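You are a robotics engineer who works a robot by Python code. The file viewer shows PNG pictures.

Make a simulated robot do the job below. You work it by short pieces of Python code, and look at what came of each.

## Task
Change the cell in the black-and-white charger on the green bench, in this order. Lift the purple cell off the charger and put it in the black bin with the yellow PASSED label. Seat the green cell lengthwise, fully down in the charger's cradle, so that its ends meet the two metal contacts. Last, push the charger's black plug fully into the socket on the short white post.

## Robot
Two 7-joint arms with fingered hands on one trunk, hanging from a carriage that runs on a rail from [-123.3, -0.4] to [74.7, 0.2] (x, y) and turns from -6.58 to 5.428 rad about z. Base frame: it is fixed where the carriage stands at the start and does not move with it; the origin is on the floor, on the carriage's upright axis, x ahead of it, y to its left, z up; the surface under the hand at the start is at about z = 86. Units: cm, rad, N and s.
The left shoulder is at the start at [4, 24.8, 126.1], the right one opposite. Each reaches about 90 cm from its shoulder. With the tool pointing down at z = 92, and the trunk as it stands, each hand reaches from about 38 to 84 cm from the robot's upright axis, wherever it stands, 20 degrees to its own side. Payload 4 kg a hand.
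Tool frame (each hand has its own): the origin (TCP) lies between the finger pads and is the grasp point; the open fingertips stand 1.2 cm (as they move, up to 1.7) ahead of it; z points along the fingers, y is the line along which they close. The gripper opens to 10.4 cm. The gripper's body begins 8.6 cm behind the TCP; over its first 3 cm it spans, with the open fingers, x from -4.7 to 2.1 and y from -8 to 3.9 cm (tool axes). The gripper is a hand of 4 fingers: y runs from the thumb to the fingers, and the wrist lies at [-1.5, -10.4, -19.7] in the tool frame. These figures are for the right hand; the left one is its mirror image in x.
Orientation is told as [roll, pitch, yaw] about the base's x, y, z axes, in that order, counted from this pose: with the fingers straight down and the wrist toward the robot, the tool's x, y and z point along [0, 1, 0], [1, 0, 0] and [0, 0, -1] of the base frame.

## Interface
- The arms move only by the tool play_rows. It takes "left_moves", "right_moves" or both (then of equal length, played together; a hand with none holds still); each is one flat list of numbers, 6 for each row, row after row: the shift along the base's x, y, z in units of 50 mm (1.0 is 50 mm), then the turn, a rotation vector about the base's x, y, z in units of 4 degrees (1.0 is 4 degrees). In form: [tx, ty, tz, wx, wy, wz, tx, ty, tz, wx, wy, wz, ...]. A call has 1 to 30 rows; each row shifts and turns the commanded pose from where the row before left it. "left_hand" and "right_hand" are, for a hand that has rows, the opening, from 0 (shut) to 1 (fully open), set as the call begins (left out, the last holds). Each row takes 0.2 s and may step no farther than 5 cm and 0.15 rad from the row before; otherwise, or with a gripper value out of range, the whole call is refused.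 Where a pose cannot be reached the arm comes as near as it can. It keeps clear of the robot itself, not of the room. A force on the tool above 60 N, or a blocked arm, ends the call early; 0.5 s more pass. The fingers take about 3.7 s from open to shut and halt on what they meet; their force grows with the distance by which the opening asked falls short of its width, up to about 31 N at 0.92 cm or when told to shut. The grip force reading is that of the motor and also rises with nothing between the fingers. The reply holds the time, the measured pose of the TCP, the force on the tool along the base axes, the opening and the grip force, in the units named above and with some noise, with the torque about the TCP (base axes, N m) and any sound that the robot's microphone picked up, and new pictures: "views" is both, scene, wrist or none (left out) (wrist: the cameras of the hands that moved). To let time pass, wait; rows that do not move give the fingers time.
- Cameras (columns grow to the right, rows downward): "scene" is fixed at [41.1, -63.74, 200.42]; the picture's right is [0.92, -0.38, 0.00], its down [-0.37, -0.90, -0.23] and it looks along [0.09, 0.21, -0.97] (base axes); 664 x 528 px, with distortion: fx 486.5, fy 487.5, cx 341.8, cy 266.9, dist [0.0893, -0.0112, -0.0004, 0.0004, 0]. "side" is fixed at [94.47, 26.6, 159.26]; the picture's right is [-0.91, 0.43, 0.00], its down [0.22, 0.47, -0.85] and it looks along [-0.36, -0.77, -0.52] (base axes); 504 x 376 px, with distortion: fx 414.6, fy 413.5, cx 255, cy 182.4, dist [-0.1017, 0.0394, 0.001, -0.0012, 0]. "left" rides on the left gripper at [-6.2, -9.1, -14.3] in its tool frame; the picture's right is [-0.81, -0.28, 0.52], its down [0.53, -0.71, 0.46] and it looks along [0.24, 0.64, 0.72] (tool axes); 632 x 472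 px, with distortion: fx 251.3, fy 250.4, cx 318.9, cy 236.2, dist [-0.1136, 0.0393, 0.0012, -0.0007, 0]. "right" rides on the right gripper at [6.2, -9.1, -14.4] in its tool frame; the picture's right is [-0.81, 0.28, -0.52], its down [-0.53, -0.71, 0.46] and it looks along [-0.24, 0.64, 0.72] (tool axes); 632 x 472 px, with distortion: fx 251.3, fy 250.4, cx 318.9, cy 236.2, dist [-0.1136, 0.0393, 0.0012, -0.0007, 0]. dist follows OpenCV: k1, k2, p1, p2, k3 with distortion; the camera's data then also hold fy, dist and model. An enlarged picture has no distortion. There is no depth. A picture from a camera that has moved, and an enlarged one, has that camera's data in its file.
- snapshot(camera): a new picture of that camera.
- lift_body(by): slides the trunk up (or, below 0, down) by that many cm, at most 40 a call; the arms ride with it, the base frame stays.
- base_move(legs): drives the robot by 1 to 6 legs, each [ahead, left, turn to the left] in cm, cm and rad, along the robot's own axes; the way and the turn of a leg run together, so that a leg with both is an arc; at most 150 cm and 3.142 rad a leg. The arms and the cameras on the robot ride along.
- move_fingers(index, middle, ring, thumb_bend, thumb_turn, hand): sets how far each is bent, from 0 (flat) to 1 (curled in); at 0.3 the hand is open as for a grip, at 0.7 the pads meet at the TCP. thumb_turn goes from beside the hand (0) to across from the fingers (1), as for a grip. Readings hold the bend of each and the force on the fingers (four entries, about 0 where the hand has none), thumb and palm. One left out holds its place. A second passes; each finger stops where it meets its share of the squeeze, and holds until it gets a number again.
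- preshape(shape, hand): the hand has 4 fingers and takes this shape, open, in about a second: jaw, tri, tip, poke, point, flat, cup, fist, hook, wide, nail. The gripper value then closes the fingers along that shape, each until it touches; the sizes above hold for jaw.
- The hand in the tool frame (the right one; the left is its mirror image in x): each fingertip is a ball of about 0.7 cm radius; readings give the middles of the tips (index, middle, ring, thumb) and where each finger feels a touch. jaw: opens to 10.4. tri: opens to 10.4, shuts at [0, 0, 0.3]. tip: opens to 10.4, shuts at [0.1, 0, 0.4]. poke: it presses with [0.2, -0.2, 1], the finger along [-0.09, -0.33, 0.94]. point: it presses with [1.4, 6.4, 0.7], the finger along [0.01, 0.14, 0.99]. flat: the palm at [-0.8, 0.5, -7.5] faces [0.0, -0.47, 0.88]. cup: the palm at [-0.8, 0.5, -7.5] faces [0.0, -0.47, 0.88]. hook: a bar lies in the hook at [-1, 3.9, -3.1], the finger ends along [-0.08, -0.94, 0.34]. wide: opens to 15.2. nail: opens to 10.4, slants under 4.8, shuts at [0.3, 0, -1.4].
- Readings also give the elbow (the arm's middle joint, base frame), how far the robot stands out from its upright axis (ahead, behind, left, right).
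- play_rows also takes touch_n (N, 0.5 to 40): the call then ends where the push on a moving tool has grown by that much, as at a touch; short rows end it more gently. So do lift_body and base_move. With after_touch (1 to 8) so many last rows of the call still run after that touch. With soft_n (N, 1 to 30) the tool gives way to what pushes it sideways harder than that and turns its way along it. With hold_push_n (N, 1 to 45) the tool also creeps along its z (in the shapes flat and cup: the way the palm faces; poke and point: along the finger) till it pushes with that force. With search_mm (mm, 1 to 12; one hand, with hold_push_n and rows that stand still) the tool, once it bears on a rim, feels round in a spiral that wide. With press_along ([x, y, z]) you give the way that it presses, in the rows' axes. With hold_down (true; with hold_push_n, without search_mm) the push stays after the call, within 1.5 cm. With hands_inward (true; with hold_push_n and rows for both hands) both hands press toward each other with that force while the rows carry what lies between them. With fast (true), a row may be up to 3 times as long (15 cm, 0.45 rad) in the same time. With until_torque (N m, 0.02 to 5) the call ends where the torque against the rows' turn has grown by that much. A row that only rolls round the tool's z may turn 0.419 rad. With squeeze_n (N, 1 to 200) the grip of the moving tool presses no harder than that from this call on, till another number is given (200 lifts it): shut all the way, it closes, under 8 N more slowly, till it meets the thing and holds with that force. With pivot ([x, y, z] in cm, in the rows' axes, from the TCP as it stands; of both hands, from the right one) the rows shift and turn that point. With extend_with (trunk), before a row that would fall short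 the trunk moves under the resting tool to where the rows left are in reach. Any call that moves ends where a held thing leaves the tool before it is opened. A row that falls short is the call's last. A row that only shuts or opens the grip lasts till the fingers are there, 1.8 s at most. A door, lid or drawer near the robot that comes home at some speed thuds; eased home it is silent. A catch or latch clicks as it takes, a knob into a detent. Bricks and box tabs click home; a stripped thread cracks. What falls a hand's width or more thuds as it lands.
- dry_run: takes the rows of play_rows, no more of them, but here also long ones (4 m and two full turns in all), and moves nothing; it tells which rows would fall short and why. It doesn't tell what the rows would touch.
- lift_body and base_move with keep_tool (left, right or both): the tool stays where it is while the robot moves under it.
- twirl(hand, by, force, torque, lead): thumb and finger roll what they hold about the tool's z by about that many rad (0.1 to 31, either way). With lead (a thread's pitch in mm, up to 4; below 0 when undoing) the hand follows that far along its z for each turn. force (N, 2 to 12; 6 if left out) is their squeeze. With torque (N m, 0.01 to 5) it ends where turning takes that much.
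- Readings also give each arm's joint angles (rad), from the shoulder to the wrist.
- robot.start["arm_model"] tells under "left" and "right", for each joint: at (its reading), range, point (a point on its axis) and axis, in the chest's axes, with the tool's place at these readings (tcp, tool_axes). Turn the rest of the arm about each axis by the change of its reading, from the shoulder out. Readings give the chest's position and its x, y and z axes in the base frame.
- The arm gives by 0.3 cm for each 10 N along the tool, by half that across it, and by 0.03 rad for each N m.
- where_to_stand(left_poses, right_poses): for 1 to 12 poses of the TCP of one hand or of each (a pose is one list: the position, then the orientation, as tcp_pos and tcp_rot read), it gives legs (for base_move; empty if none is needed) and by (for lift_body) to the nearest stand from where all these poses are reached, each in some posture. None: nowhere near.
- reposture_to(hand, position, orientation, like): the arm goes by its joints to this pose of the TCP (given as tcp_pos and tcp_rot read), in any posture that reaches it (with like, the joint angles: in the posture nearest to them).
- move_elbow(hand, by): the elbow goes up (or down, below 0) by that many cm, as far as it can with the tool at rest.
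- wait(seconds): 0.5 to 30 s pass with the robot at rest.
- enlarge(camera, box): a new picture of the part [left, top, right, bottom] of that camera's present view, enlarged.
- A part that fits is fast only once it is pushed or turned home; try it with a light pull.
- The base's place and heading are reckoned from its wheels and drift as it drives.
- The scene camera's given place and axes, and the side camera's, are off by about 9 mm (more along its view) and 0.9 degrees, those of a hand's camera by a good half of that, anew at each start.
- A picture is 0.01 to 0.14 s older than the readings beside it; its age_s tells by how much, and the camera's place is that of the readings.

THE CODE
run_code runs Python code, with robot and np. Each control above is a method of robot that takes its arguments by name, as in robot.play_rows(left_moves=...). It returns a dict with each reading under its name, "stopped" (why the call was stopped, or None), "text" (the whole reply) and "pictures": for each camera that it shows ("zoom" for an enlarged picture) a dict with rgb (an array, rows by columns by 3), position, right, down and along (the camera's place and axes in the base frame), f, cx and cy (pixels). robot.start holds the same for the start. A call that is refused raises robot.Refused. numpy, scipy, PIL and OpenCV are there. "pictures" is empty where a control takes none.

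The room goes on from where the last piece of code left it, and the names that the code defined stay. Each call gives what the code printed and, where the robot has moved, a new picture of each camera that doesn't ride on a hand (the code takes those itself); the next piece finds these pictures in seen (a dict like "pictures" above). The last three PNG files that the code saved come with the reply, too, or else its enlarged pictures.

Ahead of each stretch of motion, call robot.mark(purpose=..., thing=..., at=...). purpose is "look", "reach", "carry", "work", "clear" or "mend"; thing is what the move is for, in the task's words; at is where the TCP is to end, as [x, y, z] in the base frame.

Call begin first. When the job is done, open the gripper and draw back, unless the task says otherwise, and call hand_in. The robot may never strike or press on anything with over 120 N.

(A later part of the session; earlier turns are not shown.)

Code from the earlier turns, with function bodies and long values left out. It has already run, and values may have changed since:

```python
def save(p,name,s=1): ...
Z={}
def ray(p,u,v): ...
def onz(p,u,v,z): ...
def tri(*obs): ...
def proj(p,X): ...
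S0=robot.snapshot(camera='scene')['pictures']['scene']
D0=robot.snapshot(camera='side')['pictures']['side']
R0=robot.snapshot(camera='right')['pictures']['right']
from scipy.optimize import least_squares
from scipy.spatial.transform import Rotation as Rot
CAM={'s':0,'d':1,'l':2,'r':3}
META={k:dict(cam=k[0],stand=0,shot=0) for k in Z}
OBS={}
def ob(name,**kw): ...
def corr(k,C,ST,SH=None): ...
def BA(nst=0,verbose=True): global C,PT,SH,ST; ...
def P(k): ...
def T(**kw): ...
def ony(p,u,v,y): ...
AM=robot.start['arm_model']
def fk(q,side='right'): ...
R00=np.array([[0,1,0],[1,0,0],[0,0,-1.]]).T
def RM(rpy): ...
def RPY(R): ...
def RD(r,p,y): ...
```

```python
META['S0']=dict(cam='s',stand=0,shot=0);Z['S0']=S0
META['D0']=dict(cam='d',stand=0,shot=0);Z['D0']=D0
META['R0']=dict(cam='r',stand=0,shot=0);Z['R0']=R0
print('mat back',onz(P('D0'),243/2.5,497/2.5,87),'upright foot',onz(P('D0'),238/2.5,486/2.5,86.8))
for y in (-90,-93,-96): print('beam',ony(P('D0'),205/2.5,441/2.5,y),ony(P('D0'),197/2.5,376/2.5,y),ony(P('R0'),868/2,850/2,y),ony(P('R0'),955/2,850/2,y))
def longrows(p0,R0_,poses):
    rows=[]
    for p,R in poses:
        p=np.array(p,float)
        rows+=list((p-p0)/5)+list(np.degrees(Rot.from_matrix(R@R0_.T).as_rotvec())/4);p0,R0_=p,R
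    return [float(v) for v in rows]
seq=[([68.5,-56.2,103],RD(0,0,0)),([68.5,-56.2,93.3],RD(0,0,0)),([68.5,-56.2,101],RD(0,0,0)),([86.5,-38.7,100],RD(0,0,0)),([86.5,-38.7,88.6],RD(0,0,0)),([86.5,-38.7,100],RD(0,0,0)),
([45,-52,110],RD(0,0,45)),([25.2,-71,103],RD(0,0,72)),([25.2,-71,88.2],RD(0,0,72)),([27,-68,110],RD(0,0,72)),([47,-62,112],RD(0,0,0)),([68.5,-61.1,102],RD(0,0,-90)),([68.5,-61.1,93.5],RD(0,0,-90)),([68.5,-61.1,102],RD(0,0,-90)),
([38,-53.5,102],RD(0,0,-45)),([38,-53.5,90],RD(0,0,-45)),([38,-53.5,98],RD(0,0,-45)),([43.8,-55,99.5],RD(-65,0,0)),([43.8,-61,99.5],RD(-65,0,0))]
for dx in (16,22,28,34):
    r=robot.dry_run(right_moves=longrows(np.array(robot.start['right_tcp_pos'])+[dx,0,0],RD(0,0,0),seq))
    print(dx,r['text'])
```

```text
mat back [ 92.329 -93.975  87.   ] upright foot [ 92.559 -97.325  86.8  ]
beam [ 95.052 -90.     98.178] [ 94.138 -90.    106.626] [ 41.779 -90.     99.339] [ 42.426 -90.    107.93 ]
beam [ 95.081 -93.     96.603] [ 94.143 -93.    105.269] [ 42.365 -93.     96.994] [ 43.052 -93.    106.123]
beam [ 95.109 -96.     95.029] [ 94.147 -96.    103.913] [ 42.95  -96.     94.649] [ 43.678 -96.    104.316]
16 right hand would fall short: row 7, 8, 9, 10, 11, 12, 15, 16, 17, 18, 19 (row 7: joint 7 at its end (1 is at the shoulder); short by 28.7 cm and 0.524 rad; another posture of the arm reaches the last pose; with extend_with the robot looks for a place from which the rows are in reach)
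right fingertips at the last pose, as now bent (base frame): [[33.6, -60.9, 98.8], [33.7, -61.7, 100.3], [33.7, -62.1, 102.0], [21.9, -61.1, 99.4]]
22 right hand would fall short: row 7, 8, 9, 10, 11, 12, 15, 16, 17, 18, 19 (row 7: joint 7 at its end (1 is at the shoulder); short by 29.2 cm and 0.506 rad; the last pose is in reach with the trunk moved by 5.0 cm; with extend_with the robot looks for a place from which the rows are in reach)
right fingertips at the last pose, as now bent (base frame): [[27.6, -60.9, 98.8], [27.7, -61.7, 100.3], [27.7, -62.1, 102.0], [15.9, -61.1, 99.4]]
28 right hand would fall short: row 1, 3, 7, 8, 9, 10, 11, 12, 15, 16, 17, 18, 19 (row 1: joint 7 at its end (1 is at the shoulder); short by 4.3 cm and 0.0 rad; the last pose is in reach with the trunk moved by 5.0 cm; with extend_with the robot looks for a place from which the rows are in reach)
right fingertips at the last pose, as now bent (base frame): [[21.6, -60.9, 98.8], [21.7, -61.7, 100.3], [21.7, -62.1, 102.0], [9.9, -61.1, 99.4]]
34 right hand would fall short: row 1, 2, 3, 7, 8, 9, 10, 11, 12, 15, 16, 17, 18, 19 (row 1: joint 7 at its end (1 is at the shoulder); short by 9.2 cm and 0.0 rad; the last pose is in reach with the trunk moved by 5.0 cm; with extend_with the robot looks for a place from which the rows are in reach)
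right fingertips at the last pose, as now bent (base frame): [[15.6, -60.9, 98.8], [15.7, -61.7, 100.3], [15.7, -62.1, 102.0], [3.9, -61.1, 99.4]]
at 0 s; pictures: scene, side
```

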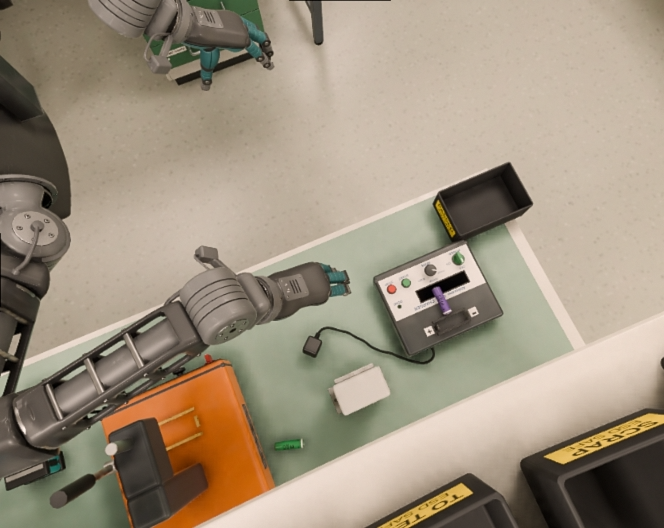

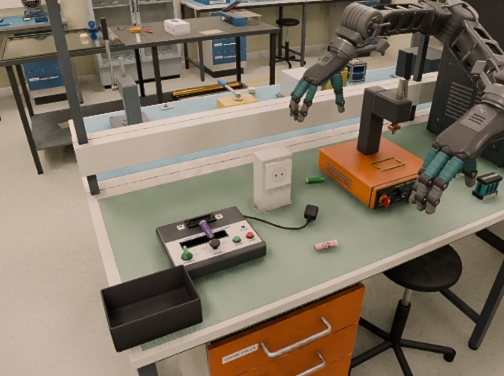

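```python
LIM=np.array(AM['right']['range'])
def chest(st): return np.array([st[0],0,st[2]]),Rot.from_rotvec([0,0,st[1]]).as_matrix()
def fkw(q,st,side='right'):
    c,Rc=chest(st);p,R,pts,ax=fk(q,side);return Rc@p+c,Rc@R,pts@Rc.T+c,ax@Rc.T
def jac(q,st,side='right'):
    p,R,pts,ax=fkw(q,st,side);return np.r_[np.cross(ax,p-pts).T/30,ax.T],p,R
def ik(q,pt,Rt,st,side='right',n=40):
    q=np.array(q,float)
    for i in range(n):
        J,p,R=jac(q,st,side);e=np.r_[(np.array(pt)-p)/30,Rot.from_matrix(Rt@R.T).as_rotvec()]
        if np.linalg.norm(e)<1e-4: return q,True
        dq=J.T@np.linalg.solve(J@J.T+1e-4*np.eye(6),e);q+=dq*min(1,.4/np.abs(dq).max())
    return q,False
def family(q,pt,Rt,st,side='right'):
    q,ok=ik(q,pt,Rt,st,side,80)
    if not ok: return []
    out=[q]
    for sg in (1,-1):
        qq=q.copy();prev=None
        for i in range(30):
            n=np.linalg.svd(jac(qq,st,side)[0])[2][-1]
            if prev is None: n=n*sg*np.sign(n[np.abs(n).argmax()])
            elif n@prev<0: n=-n
            prev=n;qq,ok=ik(qq+.15*n,pt,Rt,st,side)
            if not ok: break
            out.append(qq) if sg>0 else out.insert(0,qq)
    return out
wrap=lambda q:(q+np.pi)%(2*np.pi)-np.pi
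def flip(q): return wrap(np.array([*q[:4],q[4]+np.pi,-q[5],q[6]+np.pi]))
def margin(q): return min((q-LIM[:,0]).min(),(LIM[:,1]-q).min())
keyp=dict(purple=seq[1],bin=seq[4],green72=seq[8],greenm108=([25.2,-71,88.2],RD(0,0,-108)),cradlem90=seq[12],cradle90=([68.5,-61.1,93.5],RD(0,0,90)),plug=seq[15],sock=seq[18])
q0=np.array(robot.start['right_joint angles'])
def survey(st):
    print('stand',st)
    for n,(p,R) in keyp.items():
        F=[wrap(q) for q in family(flip(q0),p,R,st)];F=F+[flip(q) for q in F]
        for sg in (1,-1):
            G=[q for q in F if q[5]*sg>0 and fkw(q,st)[2][3][2]>108]
            if not G: print(' ',n,'none');continue
            q=max(G,key=margin);print(' ',n,sg,round(margin(q),2),q.round(2),'elbow',fkw(q,st)[2][3].round(0))
survey((22,0,126));survey((40,-.6,126))
```

```text
stand (22, 0, 126)
  purple 1 0.46 [-0.4   2.1  -0.44  1.77 -0.39  0.07  2.44] elbow [ 35. -53. 139.]
  purple -1 0.75 [ 1.42  1.69 -1.78  1.77  1.42 -0.57  0.15] elbow [ 25. -57. 125.]
  bin 1 0.6 [ 1.46  1.   -1.89  1.42 -2.03  0.6  -2.4 ] elbow [ 46. -51. 123.]
  bin -1 1.09 [ 1.14  1.02 -1.43  1.42  1.01 -0.73  0.61] elbow [ 44. -51. 118.]
  green72 1 0.68 [ 0.11  1.88 -1.71  1.19  0.18  1.32  0.17] elbow [ 25. -57. 133.]
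  green72 -1 0.44 [ 1.44  2.12 -2.13  1.19  2.39 -1.47 -2.48] elbow [ 11. -54. 126.]
  greenm108 1 0.33 [ 0.62  2.24 -1.85  2.06 -2.52  0.71 -0.64] elbow [ 15. -52. 140.]
  greenm108 -1 0.34 [ 0.51  2.22 -1.8   2.06  0.6  -0.68  2.58] elbow [ 17. -52. 141.]
  cradlem90 1 0.56 [ 1.61  1.4  -1.96  1.66 -2.22  1.45 -1.16] elbow [ 34. -56. 125.]
  cradlem90 -1 0.56 [ 1.61  1.4  -1.96  1.66  0.92 -1.45  1.99] elbow [ 34. -56. 125.]
  cradle90 1 0.44 [ 1.57  1.14 -2.12  0.72 -0.58  1.56  0.97] elbow [ 42. -53. 124.]
  cradle90 -1 0.42 [ 1.45  1.16 -1.89  0.72  2.43 -1.59 -2.14] elbow [ 41. -53. 123.]
  plug 1 0.03 [ 0.36  2.27 -1.66  2.48  2.81  0.68 -0.6 ] elbow [ 19. -52. 143.]
  plug -1 0.03 [ 1.28  2.51 -2.14  2.48  0.26 -0.65  1.44] elbow [  2. -46. 132.]
  sock 1 -0.02 [ 1.33  2.36 -2.17  2.53  2.66  1.05 -2.4 ] elbow [  5. -50. 129.]
  sock -1 -0.02 [ 1.33  2.36 -2.17  2.53 -0.48 -1.05  0.74] elbow [  5. -50. 129.]
stand (40, -0.6, 126)
  purple 1 0.03 [ 0.42  0.94 -0.45  1.79 -2.02  1.1   2.97] elbow [ 24. -50. 109.]
  purple -1 0.72 [ 1.43  1.21 -1.75  1.79  1.44 -0.64  0.01] elbow [ 24. -55. 123.]
  bin 1 0.59 [ 1.49  0.53 -1.94  1.53 -2.08  0.61 -2.41] elbow [ 46. -51. 122.]
  bin -1 0.97 [ 1.19  0.57 -1.53  1.53  0.94 -0.81  0.53] elbow [ 43. -50. 115.]
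  green72 1 0.43 [ 1.49  1.54 -2.09  1.05 -0.84  1.58  0.61] elbow [ 14. -52. 124.]
  green72 -1 0.43 [ 1.49  1.54 -2.09  1.05  2.3  -1.58 -2.54] elbow [ 14. -52. 124.]
  greenm108 1 0.38 [ 0.55  1.94 -1.37  1.99 -2.48  0.83 -1.09] elbow [  8. -46. 134.]
  greenm108 -1 0.52 [ 1.47  1.99 -2.03  1.99  0.62 -1.02  1.72] elbow [  3. -42. 126.]
  cradlem90 1 0.03 [-1.12  2.48  0.59  1.73 -1.97  1.11 -0.99] elbow [ 39. -52. 135.]
  cradlem90 -1 0.03 [-1.12  2.48  0.59  1.73  1.17 -1.11  2.15] elbow [ 39. -52. 135.]
  cradle90 1 0.44 [ 1.58  0.63 -2.1   0.78 -0.63  1.57  0.95] elbow [ 43. -52. 125.]
  cradle90 -1 0.42 [ 1.53  0.65 -1.99  0.78  2.43 -1.59 -2.17] elbow [ 42. -53. 124.]
  plug 1 0.08 [ 2.01  2.48 -2.39  2.43 -2.43  0.9  -2.75] elbow [ -0. -29. 114.]
  plug -1 0.08 [ 2.01  2.48 -2.39  2.43  0.71 -0.9   0.39] elbow [ -0. -29. 114.]
  sock 1 0.01 [ 1.43  2.01 -2.15  2.5   2.63  0.81 -2.56] elbow [  2. -41. 126.]
  sock -1 0.01 [ 1.43  2.01 -2.15  2.5  -0.51 -0.81  0.58] elbow [  2. -41. 126.]
at 0 s; pictures: none, as the robot has not moved
```

```python
import time
def rod(a,t):
    K=np.array([[0,-a[2],a[1]],[a[2],0,-a[0]],[-a[1],a[0],0]]);return K,K@K
PRE={s:[(np.array(AM[s]['point'][i]),np.array(AM[s]['axis'][i])/np.linalg.norm(AM[s]['axis'][i]),*rod(np.array(AM[s]['axis'][i])/np.linalg.norm(AM[s]['axis'][i]),0)) for i in range(7)] for s in AM}
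I3=np.eye(3)
def fk(q,side='right'):
    m=AM[side];R=I3;t=np.zeros(3);pts=np.empty((7,3));axs=np.empty((7,3))
    for i,(p,a,K,K2) in enumerate(PRE[side]):
        pts[i]=R@p+t;axs[i]=R@a;th=q[i]-m['at'][i]
        R=R@(I3+np.sin(th)*K+(1-np.cos(th))*K2);t=pts[i]-R@p
    return R@np.array(m['tcp'])+t,R@np.array(m['tool_axes']).T,pts,axs
BOX=dict(wbase=([-9,-81,87],[20,-48,95.4]),whead=([2,-72,95],[9.3,-55,117.5]),wlever=([0,-64,110],[7.5,-57,130.5]),shelf=([-80,-105,143],[95,-70,170]),post=([38.6,-69.7,87],[48.9,-62.4,105]),beam=([-80,-102,94],[96,-95,105]),pc=([-60,-92,87],[-30,-45,135]))
def bdist(p,b): return np.linalg.norm(np.maximum(0,np.maximum(np.array(b[0])-p,p-np.array(b[1]))),axis=-1)
def clear(q,st):
    p,R,pts,ax=fkw(q,st)
    S=np.r_[np.linspace(pts[1],pts[3],6),np.linspace(pts[3],pts[5],8),[pts[6]]]
    d={n:bdist(S,b).min()-6 for n,b in BOX.items()};n=min(d,key=d.get);return round(d[n],1),n
def best(p,R,st,seed):
    F=[wrap(q) for q in family(seed,p,R,st)];F=[q if q[5]<0 else flip(q) for q in F]
    F=[q for q in F if margin(q)>-.1 and fkw(q,st)[2][3][2]>108]
    if not F: return None
    return max(F,key=margin)
seed=np.array([1.42,1.4,-1.78,1.77,1.42,-.57,.15])
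t=time.time()
for st in [(18,0,126),(18,0,134),(25,0,136),(30,-.4,126),(30,-.4,134),(35,-.6,126),(35,-.6,132),(40,-.8,126),(40,-.8,132),(45,-1.0,126),(55,-.8,126),(50,-.6,133)]:
    o=[]
    for n,(p,R) in keyp.items():
        q=best(p,R,st,seed);o.append(f"{n} "+('--' if q is None else f"{margin(q):.2f}/{clear(q,st)[0]}"))
    print(st,' '.join(o))
    if time.time()-t>100: break
```

```text
(18, 0, 126) purple 0.87/5.7 bin 1.19/11.7 green72 0.45/-3.3 greenm108 0.39/4.1 cradlem90 0.58/11.1 cradle90 -- plug 0.06/2.3 sock 0.03/-2.0
(18, 0, 134) purple 0.99/6.5 bin 1.00/16.1 green72 0.29/-3.9 greenm108 0.49/2.3 cradlem90 0.69/12.9 cradle90 -- plug 0.23/0.3 sock 0.21/1.4
(25, 0, 136) purple 0.82/7.1 bin 1.17/15.6 green72 0.27/0.9 greenm108 0.33/4.1 cradlem90 0.73/11.6 cradle90 0.49/11.4 plug 0.25/8.5 sock 0.21/8.3
(30, -0.4, 126) purple 0.82/5.4 bin 0.99/11.7 green72 0.51/-2.0 greenm108 0.47/-2.4 cradlem90 0.57/11.3 cradle90 0.35/8.7 plug 0.05/8.1 sock 0.01/2.4
(30, -0.4, 134) purple 0.94/6.1 bin 0.90/16.1 green72 0.52/-0.6 greenm108 0.63/-1.5 cradlem90 0.66/12.8 cradle90 -- plug 0.23/1.0 sock 0.20/-1.5
(35, -0.6, 126) purple 0.86/5.4 bin 0.82/12.3 green72 0.46/-0.6 greenm108 0.52/-1.8 cradlem90 0.60/11.6 cradle90 -- plug 0.10/5.8 sock 0.05/4.1
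(35, -0.6, 132) purple 0.94/5.9 bin 0.77/15.5 green72 0.48/1.1 greenm108 0.64/0.0 cradlem90 0.66/12.3 cradle90 -- plug 0.22/4.4 sock 0.18/1.9
(40, -0.8, 126) purple 0.92/5.5 bin 0.67/13.6 green72 0.40/1.3 greenm108 0.61/-0.5 cradlem90 0.62/12.1 cradle90 -- plug 0.16/7.1 sock 0.11/6.4
(40, -0.8, 132) purple 1.01/5.7 bin 0.62/16.2 green72 0.39/3.3 greenm108 0.72/0.3 cradlem90 0.68/12.7 cradle90 -- plug 0.28/6.0 sock 0.23/5.4
(45, -1.0, 126) purple 1.00/5.5 bin 0.54/15.3 green72 0.26/3.3 greenm108 0.74/1.5 cradlem90 0.65/12.2 cradle90 -- plug 0.26/8.5 sock 0.19/9.0
(55, -0.8, 126) purple 0.58/6.2 bin 0.63/12.2 green72 0.21/3.3 greenm108 0.66/4.1 cradlem90 0.55/11.7 cradle90 0.46/10.8 plug 0.21/8.5 sock 0.09/9.0
(50, -0.6, 133) purple 0.62/6.7 bin 0.74/13.4 green72 0.24/3.3 greenm108 0.68/4.1 cradlem90 0.60/12.5 cradle90 0.56/11.6 plug 0.28/8.5 sock 0.18/9.0
at 0 s; pictures: none, as the robot has not moved
```

```python
qL=np.array(robot.start['left_joint angles'])
def leftsph(st):
    p,R,pts,ax=fkw(qL,st,'left');S=[(x,5) for x in np.r_[np.linspace(pts[1],pts[3],6),np.linspace(pts[3],pts[5],8),[pts[6]]]]
    for t,r in [((1,6,0),2.6),((1,5,-4),3),((1,2,-8.6),3.5),((1,-3,-12),4),((0,-6,0),1),((0,-5.5,-4),1.6),((0,-5,-8),2),((-6.2,-9.1,-14.3),2.5)]: S.append((p+R@t,r))
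    return S
def occl(o,t,S):
    d=np.array(t)-o;d/=np.linalg.norm(d);return min(np.linalg.norm(np.cross(x-o,d))-r for x,r in S)
TG=dict(cr=(68.5,-61,93),pur=(68.5,-56,93),bin=(86,-39,90),gr=(25,-71,88),plug=(38,-53.5,90),sock=(43.8,-62,99.5))
for st in [(22,0,126),(28,0,126),(34,-.3,126),(38,-.45,126),(42,-.55,126),(46,-.55,126),(44,-.65,126),(48,-.65,126),(46,-.8,126),(52,-.8,126)]:
    S=leftsph(st);print(st,'Ltcp',fkw(qL,st,'left')[0].round(0),'side',{n:round(occl(D0['position'],t,S)) for n,t in TG.items()},'scene',{n:round(occl(S0['position'],t,S)) for n,t in TG.items()})
    o=[]
    for n,p,R in [('binup',[86.5,-38.7,98],RD(0,0,0)),('purup',[68.5,-56,103],RD(0,0,0)),('crup',[68.5,-61,101],RD(0,0,-90))]:
        q=best(p,R,st,seed);_,_,pts,_=fkw(q,st);A=np.r_[np.linspace(pts[3],pts[5],8),[pts[6]],[p+R@[4,-9.1,-14.4]]]
        o.append((n,round(min(np.linalg.norm(A-x,axis=1).min()-r-5 for x,r in S))))
    print('    ',o)
```

```text
(22, 0, 126) Ltcp [ 67.  -8. 125.] side {'cr': 9, 'pur': 8, 'bin': 14, 'gr': -2, 'plug': -1, 'sock': 2} scene {'cr': 45, 'pur': 42, 'bin': 34, 'gr': 56, 'plug': 45, 'sock': 48}
     [('binup', 23), ('purup', 36), ('crup', 34)]
(28, 0, 126) Ltcp [ 73.  -8. 125.] side {'cr': 4, 'pur': 3, 'bin': 8, 'gr': -2, 'plug': 0, 'sock': -1} scene {'cr': 46, 'pur': 43, 'bin': 33, 'gr': 59, 'plug': 47, 'sock': 50}
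     [('binup', 23), ('purup', 36), ('crup', 33)]
(34, -0.3, 126) Ltcp [ 75. -21. 125.] side {'cr': -1, 'pur': 1, 'bin': 12, 'gr': -2, 'plug': -1, 'sock': 0} scene {'cr': 36, 'pur': 33, 'bin': 22, 'gr': 51, 'plug': 39, 'sock': 41}
     [('binup', 10), ('purup', 28), ('crup', 24)]
(38, -0.45, 126) Ltcp [ 75. -27. 125.] side {'cr': 4, 'pur': 3, 'bin': 6, 'gr': -2, 'plug': -2, 'sock': -3} scene {'cr': 32, 'pur': 29, 'bin': 16, 'gr': 47, 'plug': 36, 'sock': 38}
     [('binup', 7), ('purup', 24), ('crup', 19)]
(42, -0.55, 126) Ltcp [ 76. -31. 125.] side {'cr': -1, 'pur': -2, 'bin': 1, 'gr': 3, 'plug': 2, 'sock': -1} scene {'cr': 30, 'pur': 27, 'bin': 13, 'gr': 46, 'plug': 35, 'sock': 36}
     [('binup', 4), ('purup', 22), ('crup', 16)]
(46, -0.55, 126) Ltcp [ 80. -31. 125.] side {'cr': -4, 'pur': -4, 'bin': -2, 'gr': 6, 'plug': 6, 'sock': 2} scene {'cr': 31, 'pur': 28, 'bin': 15, 'gr': 49, 'plug': 38, 'sock': 39}
     [('binup', 6), ('purup', 24), ('crup', 17)]
(44, -0.65, 126) Ltcp [ 75. -34. 125.] side {'cr': -3, 'pur': -3, 'bin': -2, 'gr': 5, 'plug': 5, 'sock': 1} scene {'cr': 27, 'pur': 24, 'bin': 10, 'gr': 44, 'plug': 32, 'sock': 34}
     [('binup', 1), ('purup', 19), ('crup', 12)]
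(48, -0.65, 126) Ltcp [ 79. -34. 125.] side {'cr': -3, 'pur': -2, 'bin': -4, 'gr': 9, 'plug': 7, 'sock': 5} scene {'cr': 28, 'pur': 25, 'bin': 12, 'gr': 47, 'plug': 35, 'sock': 36}
     [('binup', 4), ('purup', 21), ('crup', 14)]
(46, -0.8, 126) Ltcp [ 72. -38. 125.] side {'cr': -2, 'pur': -1, 'bin': 0, 'gr': 7, 'plug': 4, 'sock': 4} scene {'cr': 23, 'pur': 20, 'bin': 4, 'gr': 40, 'plug': 28, 'sock': 30}
     [('binup', 0), ('purup', 14), ('crup', 6)]
(52, -0.8, 126) Ltcp [ 78. -38. 125.] side {'cr': 2, 'pur': 3, 'bin': -4, 'gr': 10, 'plug': 7, 'sock': 8} scene {'cr': 25, 'pur': 23, 'bin': 8, 'gr': 44, 'plug': 33, 'sock': 33}
     [('binup', 2), ('purup', 18), ('crup', 9)]
at 0 s; pictures: none, as the robot has not moved
```

```python
def show(r):
    print('stopped',r['stopped'],'t',r['clock'])
    for k in r:
        if k.startswith('right_') or k in('chest position','robot x, y, heading') or 'sound' in k or 'heard' in k: print(' ',k,r[k])
robot.mark(purpose='reach',thing='purple cell',at=[68.5,-56.2,93.7])
r=robot.base_move(legs=[[28,0,0]]);print(r['text'])
r=robot.preshape(shape='tri',hand='right');show(r)
def shot(k,cam,box=None,stand=1,sh=0,s=2):
    Z[k]=robot.snapshot(camera=cam)['pictures'][cam] if box is None else robot.enlarge(camera=cam,box=[int(v) for v in box])['pictures']['zoom']
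    META[k]=dict(cam={'scene':'s','side':'d','left':'l','right':'r'}[cam],stand=stand,shot=sh);save(Z[k],k+'.png',s)
shot('R1','right',sh=1);shot('L1','left',sh=1)
```

```text
clock: 2.3
left_tcp_pos: [73.33, -8.35, 124.8]
left_tcp_rot: [-0.001, 0.0, -0.005]
left_contact_force: [-0.2, 0.1, -0.3]
left_torque: [0.02, 0.0, -0.01]
left_grip_width: 10.36
left_grip_force: 0.0
left_shape: jaw
left_bend: [0.3, 0.3, 0.3, 0.3, 0.97]
left_finger forces: [0.0, 0.1, 0.0, 0.0, 0.1, 0.0]
left_fingertips: [[-0.55, 5.83, 0.31], [1.08, 5.95, 0.44], [2.75, 5.98, 0.01], [0.02, -5.92, 0.21]]
left_joint angles: [1.618, 0.087, -1.11, 1.765, 1.0, -2.011, 1.401]
left_elbow: [64.82, 24.64, 128.98]
right_tcp_pos: [69.3, -48.57, 122.41]
right_tcp_rot: [0.0, 0.001, -0.007]
right_contact_force: [-0.7, 0.3, 0.9]
right_torque: [0.0, 0.0, 0.0]
right_grip_width: 10.38
right_grip_force: 0.0
right_shape: jaw
right_bend: [0.3, 0.3, 0.3, 0.3, 0.97]
right_finger forces: [0.0, 0.1, 0.1, 0.0, 0.0, 0.0]
right_fingertips: [[0.55, 5.81, 0.26], [-1.05, 5.94, 0.4], [-2.86, 5.88, -0.09], [-0.03, -5.93, 0.2]]
right_joint angles: [0.723, 2.107, -0.525, 2.063, -1.23, 0.976, -2.922]
right_elbow: [23.74, -53.37, 139.25]
trunk travel left (down, up): [-38.3, 38.0]
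robot x, y, heading: [28.33, 0.1, -0.006]
stands out: [52.8, 10.1, 32.0, 60.8]
chest position: [28.15, 0.09, 126.16]
chest axes: [[1.0, -0.0059, 0.0002], [0.0059, 1.0, -0.0001], [-0.0002, 0.0001, 1.0]]
stopped None t 3.2
  right_tcp_pos [69.34, -48.57, 122.41]
  right_tcp_rot [0.0, 0.001, -0.007]
  right_contact_force [0.2, -0.4, 0.8]
  right_torque [0.01, 0.0, 0.0]
  right_grip_width 10.23
  right_grip_force 0.0
  right_shape tri
  right_bend [0.31, 0.3, 0.91, 0.3, 0.97]
  right_finger forces [0.1, 0.0, 0.0, 0.1, 0.1, 0.1]
  right_fingertips [[0.83, 5.82, 0.3], [-0.92, 5.9, 0.38], [-2.57, -0.62, -4.88], [-0.01, -5.98, 0.21]]
  right_joint angles [0.723, 2.107, -0.525, 2.063, -1.23, 0.976, -2.922]
  right_elbow [23.74, -53.37, 139.25]
  robot x, y, heading [28.38, 0.1, -0.006]
  chest position [28.19, 0.1, 126.16]
at 3 s; pictures: scene, side, R1.png, L1.png
```

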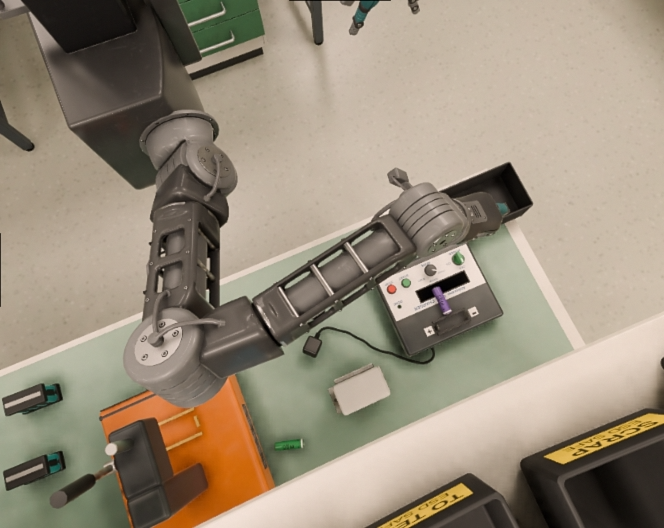

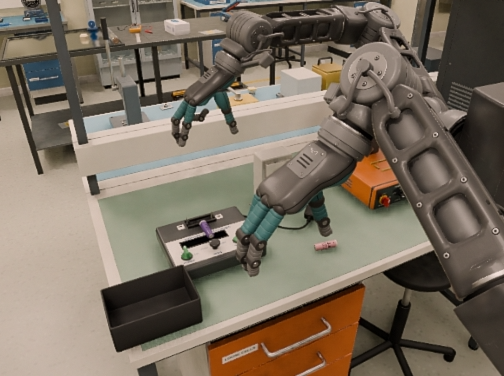

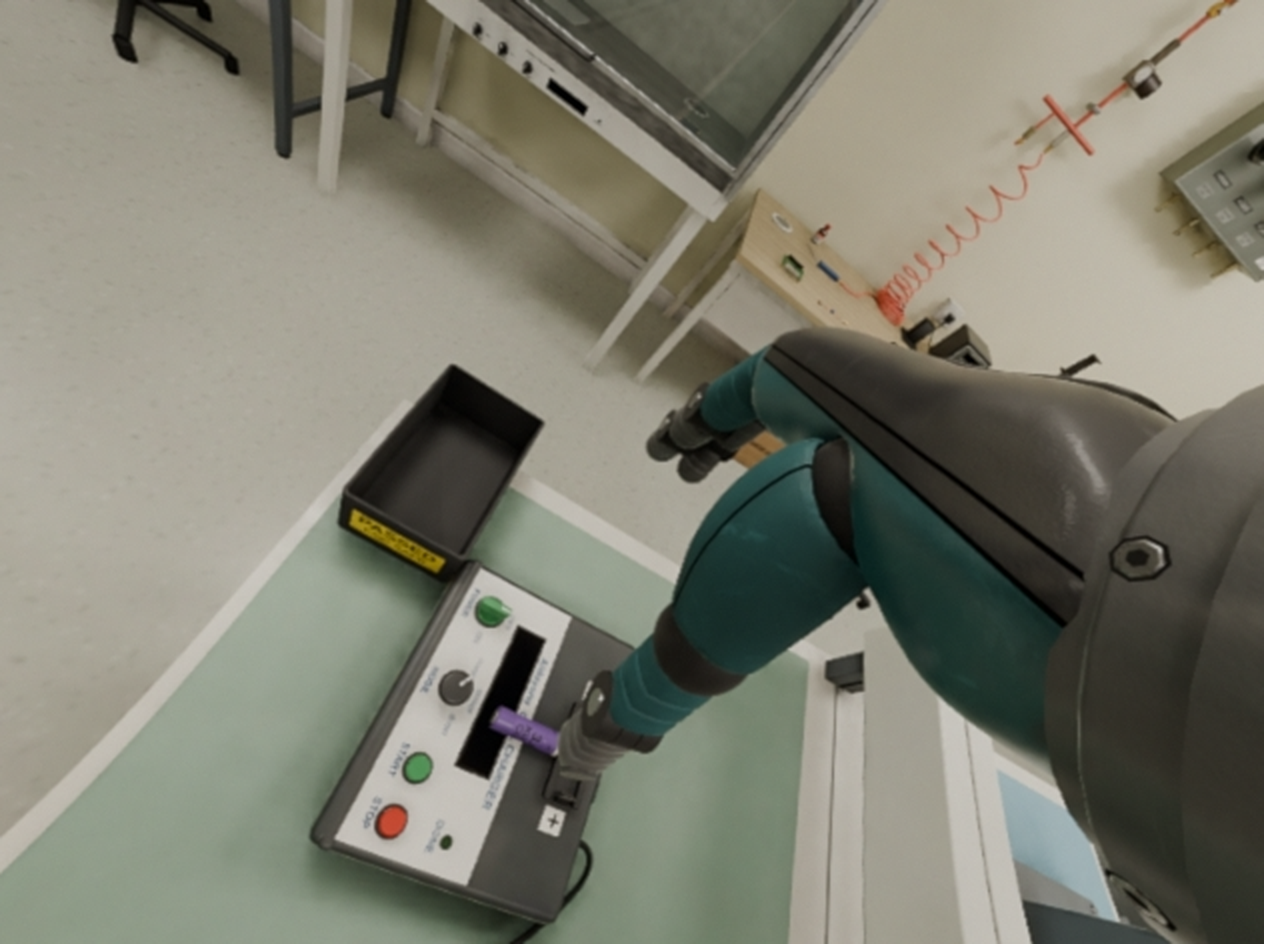

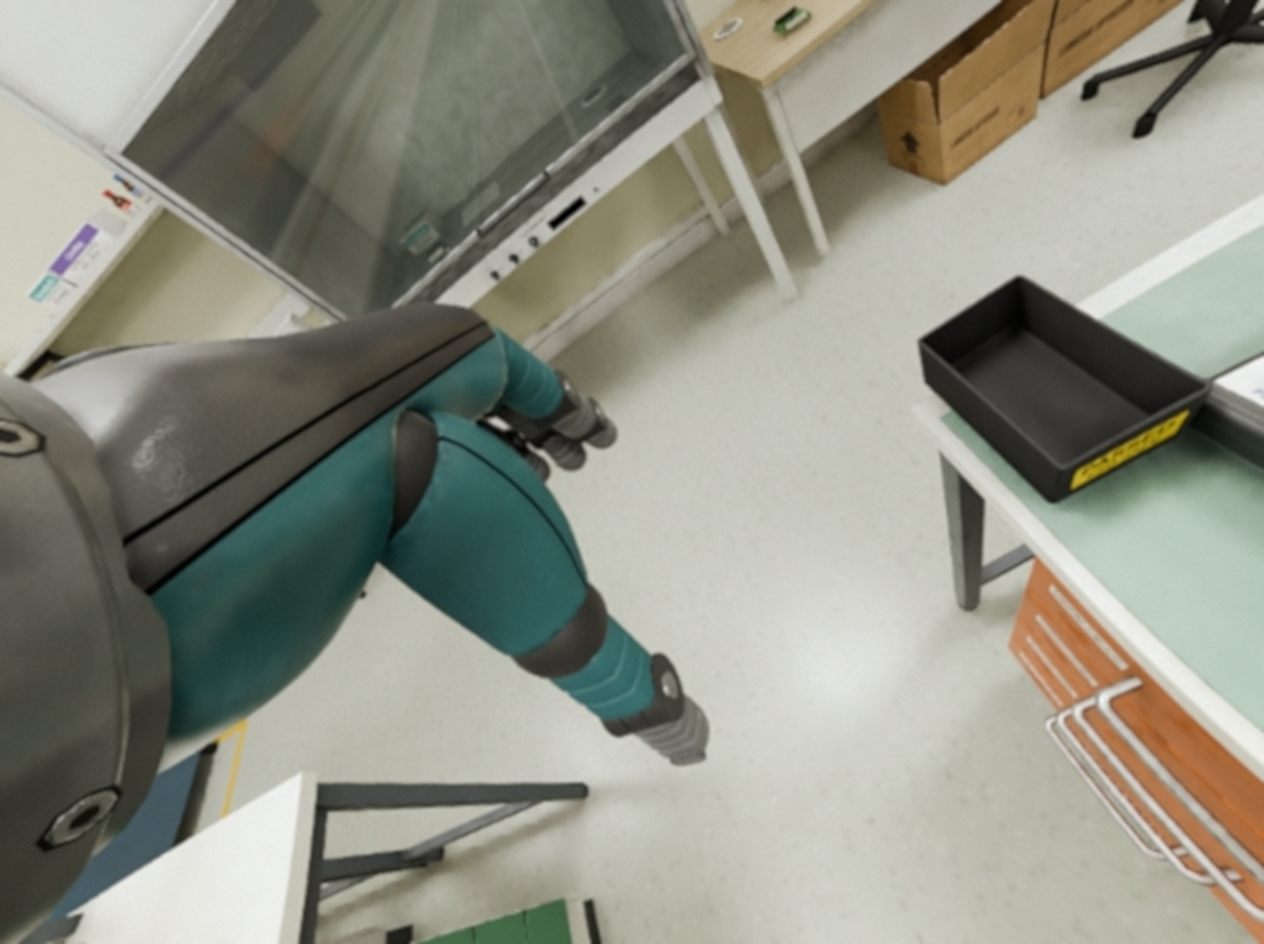

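```python
shot('r1_ch','right',[150,275,325,470],sh=1);shot('r1_bin','right',[160,175,285,295],sh=1);shot('l1_bin','left',[450,130,620,255],sh=1)
st=(28.19,-0.006,126.16)
qn=np.array(r['right_joint angles'])
F=[wrap(q) for q in family(seed,[68.5,-56.2,107],RD(0,0,0),st)];F=[q if q[5]<0 else flip(q) for q in F]
for q in F:
    if margin(q)>0.3:
        path=np.array([fkw(qn+(q-qn)*s,st)[0] for s in np.linspace(0,1,11)])
        dev=np.linalg.norm(path-np.linspace(path[0],path[-1],11),axis=1).max()
        print(q.round(2),fkw(q,st)[2][3].round(0),round(dev,1),path[:,2].min().round(1))
```

```text
[ 0.31  2.25 -0.81  1.99  2.28 -0.36 -0.28] [ 28. -52. 145.] 21.9 107.0
[ 0.37  2.22 -0.83  1.99  2.18 -0.4  -0.21] [ 27. -52. 143.] 22.1 107.0
[ 0.44  2.18 -0.85  1.99  2.08 -0.44 -0.14] [ 27. -53. 142.] 22.4 107.0
[ 0.52  2.14 -0.88  1.99  1.99 -0.49 -0.09] [ 26. -53. 141.] 22.8 107.0
[ 0.61  2.1  -0.93  1.99  1.92 -0.54 -0.04] [ 25. -54. 139.] 23.3 107.0
[ 0.71  2.07 -0.98  1.99  1.85 -0.59 -0.01] [ 25. -55. 137.] 23.7 107.0
[ 0.81  2.04 -1.04  1.99  1.79 -0.65  0.01] [ 24. -55. 136.] 24.2 107.0
[ 0.92  2.01 -1.11  1.99  1.74 -0.7   0.03] [ 24. -55. 134.] 24.6 107.0
[ 1.03  1.99 -1.18  1.99  1.7  -0.74  0.04] [ 23. -56. 133.] 25.0 107.0
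[ 1.15  1.97 -1.25  1.99  1.66 -0.79  0.05] [ 23. -56. 131.] 25.4 107.0
[ 1.26  1.96 -1.33  1.99  1.63 -0.83  0.05] [ 23. -56. 130.] 25.8 107.0
[ 1.38  1.95 -1.41  1.99  1.59 -0.87  0.05] [ 23. -56. 128.] 26.2 107.0
[ 1.49  1.95 -1.5   1.99  1.57 -0.91  0.05] [ 23. -56. 127.] 26.6 107.0
[ 1.61  1.95 -1.58  1.99  1.54 -0.95  0.05] [ 23. -56. 126.] 27.0 107.0
[ 1.72  1.95 -1.66  1.99  1.51 -0.99  0.05] [ 23. -56. 125.] 27.4 107.0
[ 1.84  1.95 -1.75  1.99  1.48 -1.03  0.05] [ 23. -56. 123.] 27.8 107.0
[ 1.95  1.96 -1.83  1.99  1.45 -1.07  0.04] [ 23. -56. 122.] 28.3 107.0
[ 2.07  1.98 -1.91  1.99  1.43 -1.12  0.03] [ 23. -56. 120.] 28.9 107.0
[ 2.18  2.   -1.98  1.99  1.4  -1.16  0.03] [ 24. -56. 119.] 29.5 107.0
[ 2.3   2.02 -2.06  1.99  1.36 -1.21  0.02] [ 24. -55. 117.] 30.3 107.0
[ 2.41  2.05 -2.12  1.99  1.33 -1.26  0.  ] [ 25. -55. 116.] 31.1 107.0
[ 2.52  2.08 -2.19  1.99  1.29 -1.32 -0.01] [ 25. -54. 114.] 32.2 107.0
[ 2.63  2.12 -2.24  1.99  1.25 -1.38 -0.03] [ 26. -54. 112.] 33.4 107.0
at 3 s; pictures: r1_ch.png, r1_bin.png, l1_bin.png
```

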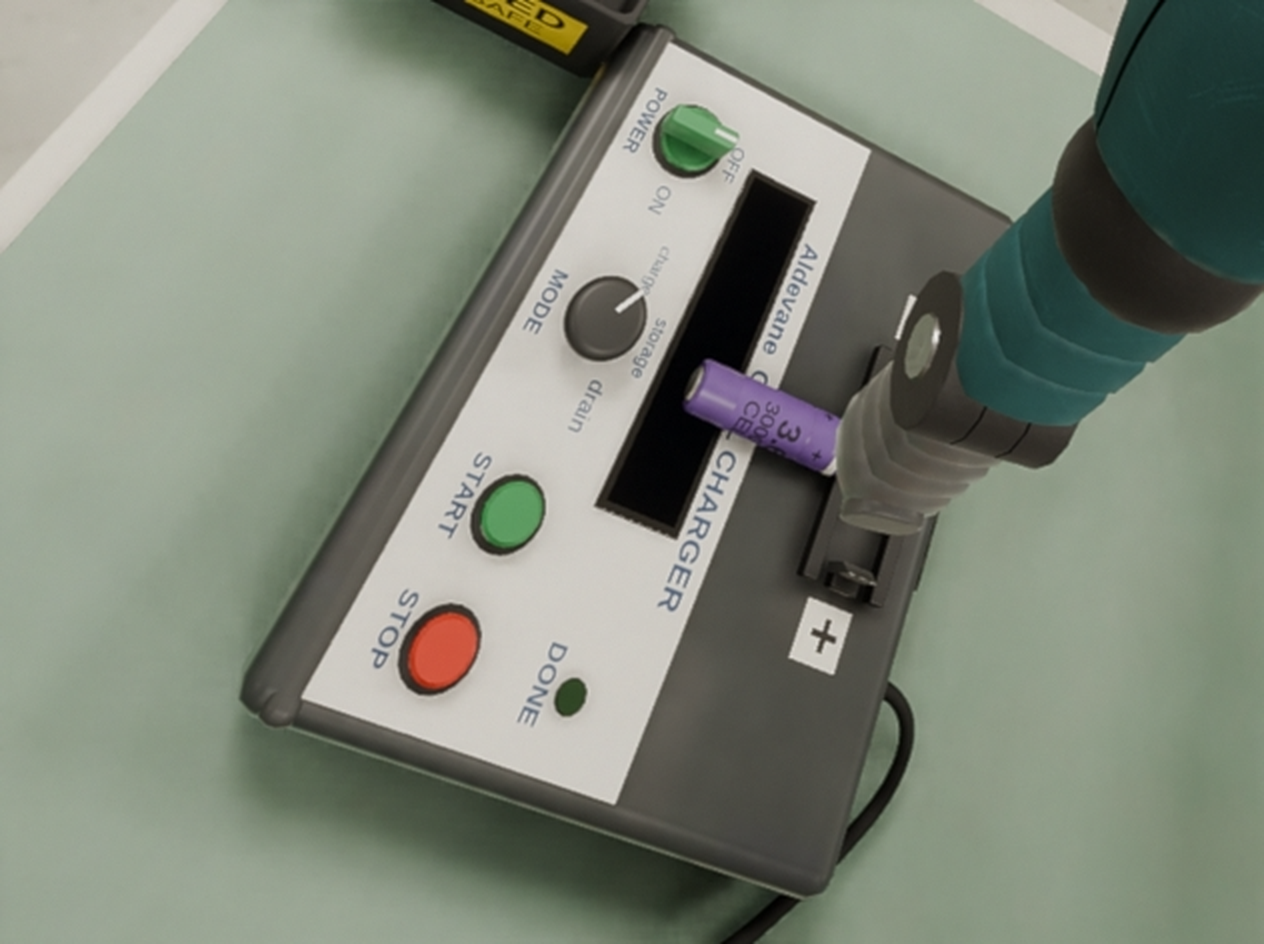

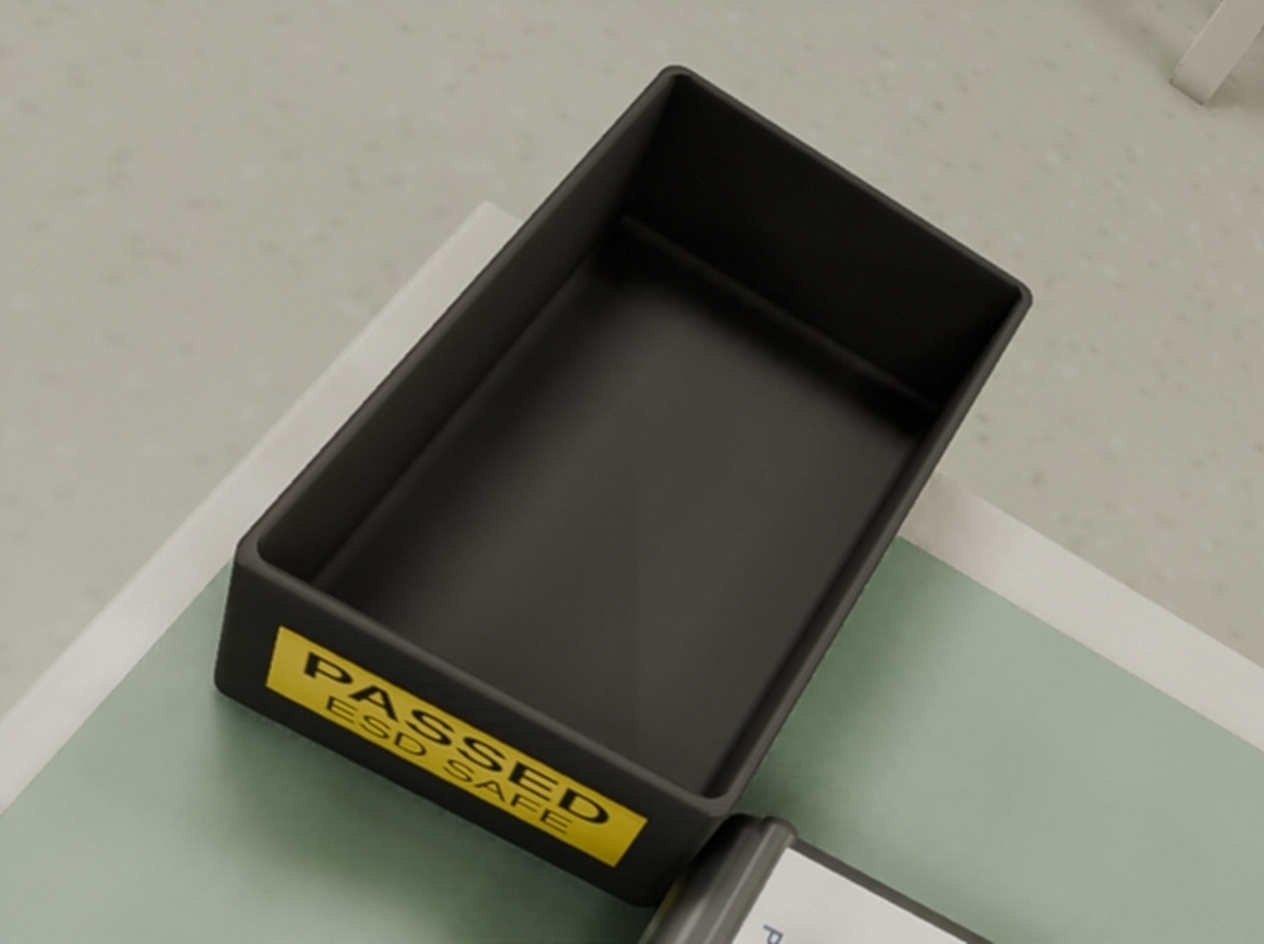

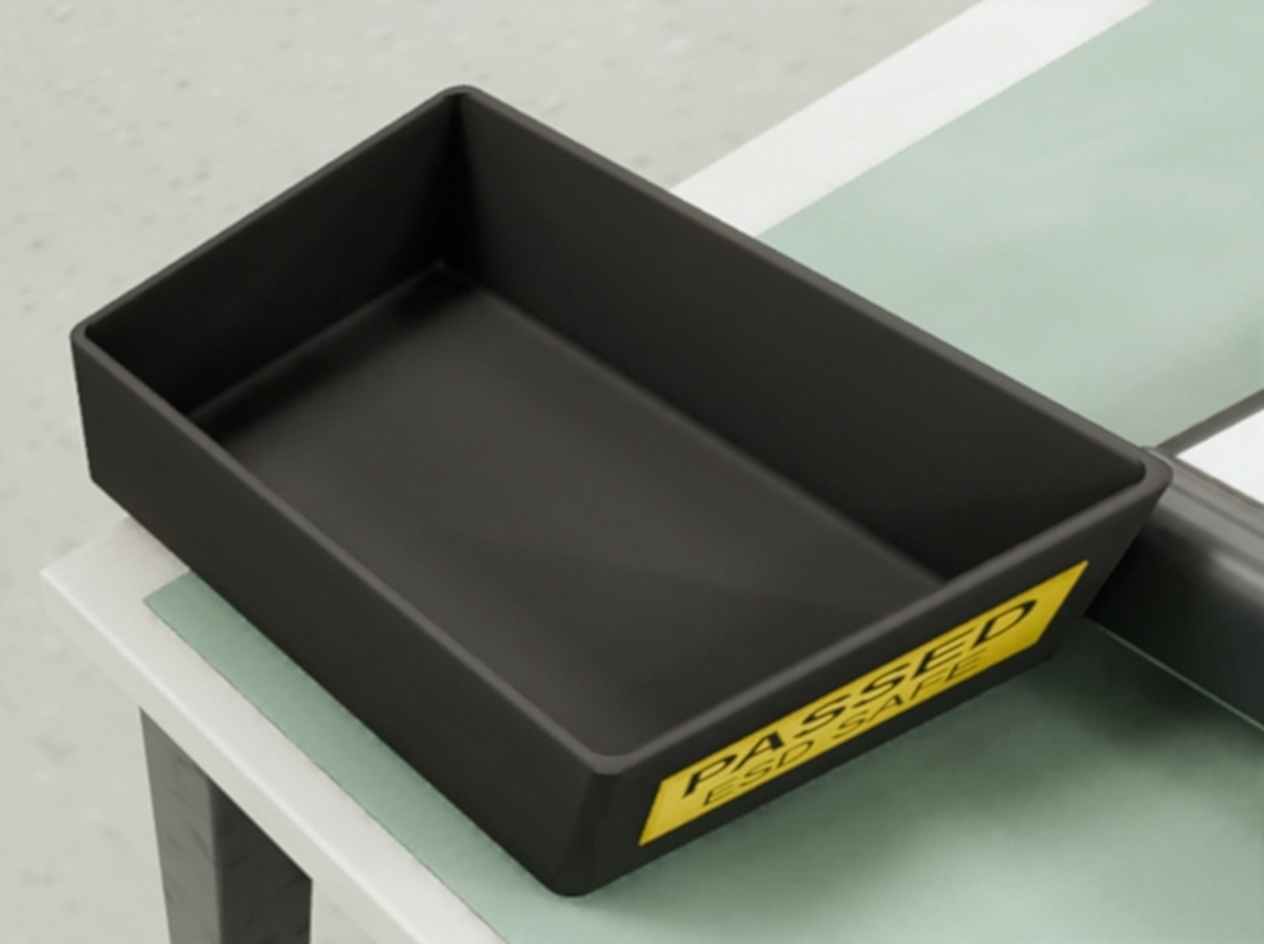

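```python
for n,uv in dict(stop=(444,648),start=(512,511),plus=(823,636),pl1=(809,597),pl2=(788,658),pl3=(835,674),pl4=(853,615),w1=(617,803),w2=(871,150),w3=(669,41),w4=(301,698),dp1=(594,506),dp2=(679,539),dp3=(816,202),dp4=(752,169)).items(): ob(n,r1_ch=uv)
for n,uv in dict(lab1=(280,627),lab2=(266,686),lab3=(646,820),lab4=(615,867),bin1=(248,551),bin2=(676,70),bin3=(1025,295),bin4=(720,806),corner=(485,200),w3=(787,848)).items(): ob(n,r1_bin=uv)
for n,uv in dict(lab1=(662,781),lab2=(639,847),lab3=(1089,560),lab4=(1040,635),bin1=(604,765),bin2=(80,333),bin3=(460,90),bin4=(1158,470),corner=(39,573),matc=(143,601),w3=(1176,454)).items(): ob(n,l1_bin=uv)
# the present stand is the reference from here on
for k in META:
    META[k]['stand']=1 if META[k]['shot']==0 else 0
def shot(k,cam,box=None,stand=0,sh=0,s=2):
    Z[k]=robot.snapshot(camera=cam)['pictures'][cam] if box is None else robot.enlarge(camera=cam,box=[int(v) for v in box])['pictures']['zoom']
    META[k]=dict(cam={'scene':'s','side':'d','left':'l','right':'r'}[cam],stand=stand,shot=sh);save(Z[k],k+'.png',s)
BA(1)
seqB=[([68.5,-56.2,103],RD(0,0,-12)),([68.5,-56.2,93.7],RD(0,0,0)),([68.5,-56.2,101],RD(0,0,-10)),([86.5,-38.7,100],RD(0,0,0)),([86.5,-38.7,89],RD(0,0,0)),([86.5,-38.7,100],RD(0,0,0)),
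([45,-50,110],RD(0,0,-70)),([25.2,-71,105],RD(0,0,-108)),([25.2,-71,88.6],RD(0,0,-108)),([27,-68,110],RD(0,0,-120)),([47,-62,112],RD(0,0,-190)),([68.5,-61.1,102],RD(0,0,-270)),([68.5,-61.1,94],RD(0,0,-270)),([68.5,-61.1,104],RD(0,0,-270)),([55,-52,108],RD(0,0,-340)),
([38,-53.5,102],RD(0,0,-45)),([38,-53.5,90],RD(0,0,-45)),([38,-53.5,98],RD(0,0,-45)),([43.8,-55,99.5],RD(-65,0,0)),([43.8,-61,99.5],RD(-65,0,0))]
print(robot.dry_run(right_moves=longrows(np.array(r['right_tcp_pos']),RM(r['right_tcp_rot']),seqB))['text'])
```

```text
res bin1 s_bin [-1.395  2.439]
  res bin4 d_bin [-1.955 -1.631]
cost 81.80929895355688 220
[[ 0.43  -0.014 -0.763  0.354 -0.04   0.954]
 [ 0.268 -0.061  0.619  0.221  0.316  0.822]
 [ 0.132  0.195  0.152 -0.4    0.196  0.063]
 [ 0.036 -0.195 -0.101  0.253 -0.004  0.009]]
[[ 0.276 -0.166  0.003]]
stop [ 59.48 -49.31  93.23] [0.25 0.28 0.42]
start [ 63.1  -49.28  93.23] [0.25 0.28 0.42]
plus [ 63.31 -61.21  92.31] [0.26 0.32 0.43]
pl1 [ 64.17 -60.23  92.33] [0.26 0.32 0.43]
pl2 [ 62.4  -60.22  92.31] [0.26 0.32 0.43]
pl3 [ 62.41 -62.02  92.3 ] [0.26 0.33 0.44]
pl4 [ 64.17 -62.    92.3 ] [0.27 0.33 0.44]
mi1 [ 75.04 -60.18  92.3 ] [0.28 0.32 0.44]
mi2 [ 75.04 -61.93  92.33] [0.29 0.33 0.44]
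mi3 [ 73.26 -60.17  92.31] [0.28 0.32 0.44]
mi4 [ 73.26 -61.95  92.32] [0.28 0.33 0.44]
w1 [ 57.52 -56.3   92.4 ] [0.26 0.3  0.43]
w2 [ 79.68 -56.17  92.44] [0.3  0.31 0.43]
w3 [ 79.65 -46.35  92.4 ] [0.29 0.27 0.43]
w4 [ 57.45 -46.45  92.32] [0.25 0.27 0.42]
dp1 [ 64.19 -51.74  92.56] [0.26 0.29 0.43]
dp2 [ 64.2  -54.82  92.58] [0.26 0.3  0.43]
dp3 [ 76.56 -54.77  92.6 ] [0.28 0.3  0.43]
dp4 [ 76.57 -51.72  92.53] [0.28 0.29 0.43]
lab1 [ 78.33 -34.3   92.91] [0.28 0.24 0.42]
lab2 [ 78.33 -34.3   89.44] [0.28 0.25 0.44]
lab3 [ 78.36 -43.21  92.94] [0.28 0.26 0.42]
lab4 [ 78.35 -43.23  89.59] [0.28 0.27 0.44]
bin1 [ 78.74 -33.1   94.63] [0.27 0.24 0.41]
bin2 [ 96.75 -33.08  94.61] [0.35 0.25 0.42]
bin3 [ 96.84 -44.31  94.57] [0.36 0.27 0.42]
bin4 [ 78.74 -44.35  94.68] [0.28 0.26 0.41]
corner [ 95.08 -29.88  86.96] [0.35 0.26 0.46]
matc [ 92.18 -31.33  87.18] [0.34 0.26 0.46]
foot1 [ 37.68 -63.64  87.59] [0.3  0.35 0.47]
foot2 [ 50.34 -63.6   87.64] [0.28 0.35 0.47]
screw [ 38.3  -66.52  87.85] [0.3  0.37 0.48]
plugtop [ 38.35 -53.55  91.32] [0.29 0.3  0.44]
cp1 [ 65.09 -60.51  94.29] [0.26 0.32 0.42]
cp2 [ 65.1  -61.61  94.32] [0.26 0.32 0.42]
cm1 [ 72.28 -60.49  94.55] [0.28 0.32 0.42]
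cm2 [ 72.28 -61.63  94.57] [0.28 0.32 0.42]
ra1 [ 64.68 -59.69  93.03] [0.26 0.32 0.43]
ra2 [ 72.55 -59.67  93.01] [0.28 0.32 0.43]
rb1 [ 64.69 -62.47  92.99] [0.27 0.33 0.44]
rb2 [ 72.57 -62.43  93.  ] [0.28 0.33 0.43]
green+ [ 28.49 -71.99  88.24] [0.34 0.4  0.48]
right hand would fall short: row 7, 8, 9, 10, 11, 16, 17, 18, 19, 20 (row 7: joint 4 at its end (1 is at the shoulder); short by 20.0 cm and 0.559 rad; the last pose is in reach with the trunk moved by 5.0 cm; with extend_with the robot looks for a place from which the rows are in reach)
right fingertips at the last pose, as now bent (base frame): [[49.6, -60.9, 98.6], [49.7, -61.7, 100.1], [43.1, -57.5, 103.8], [37.8, -61.1, 99.4]]
at 3 s; pictures: scene, side
```

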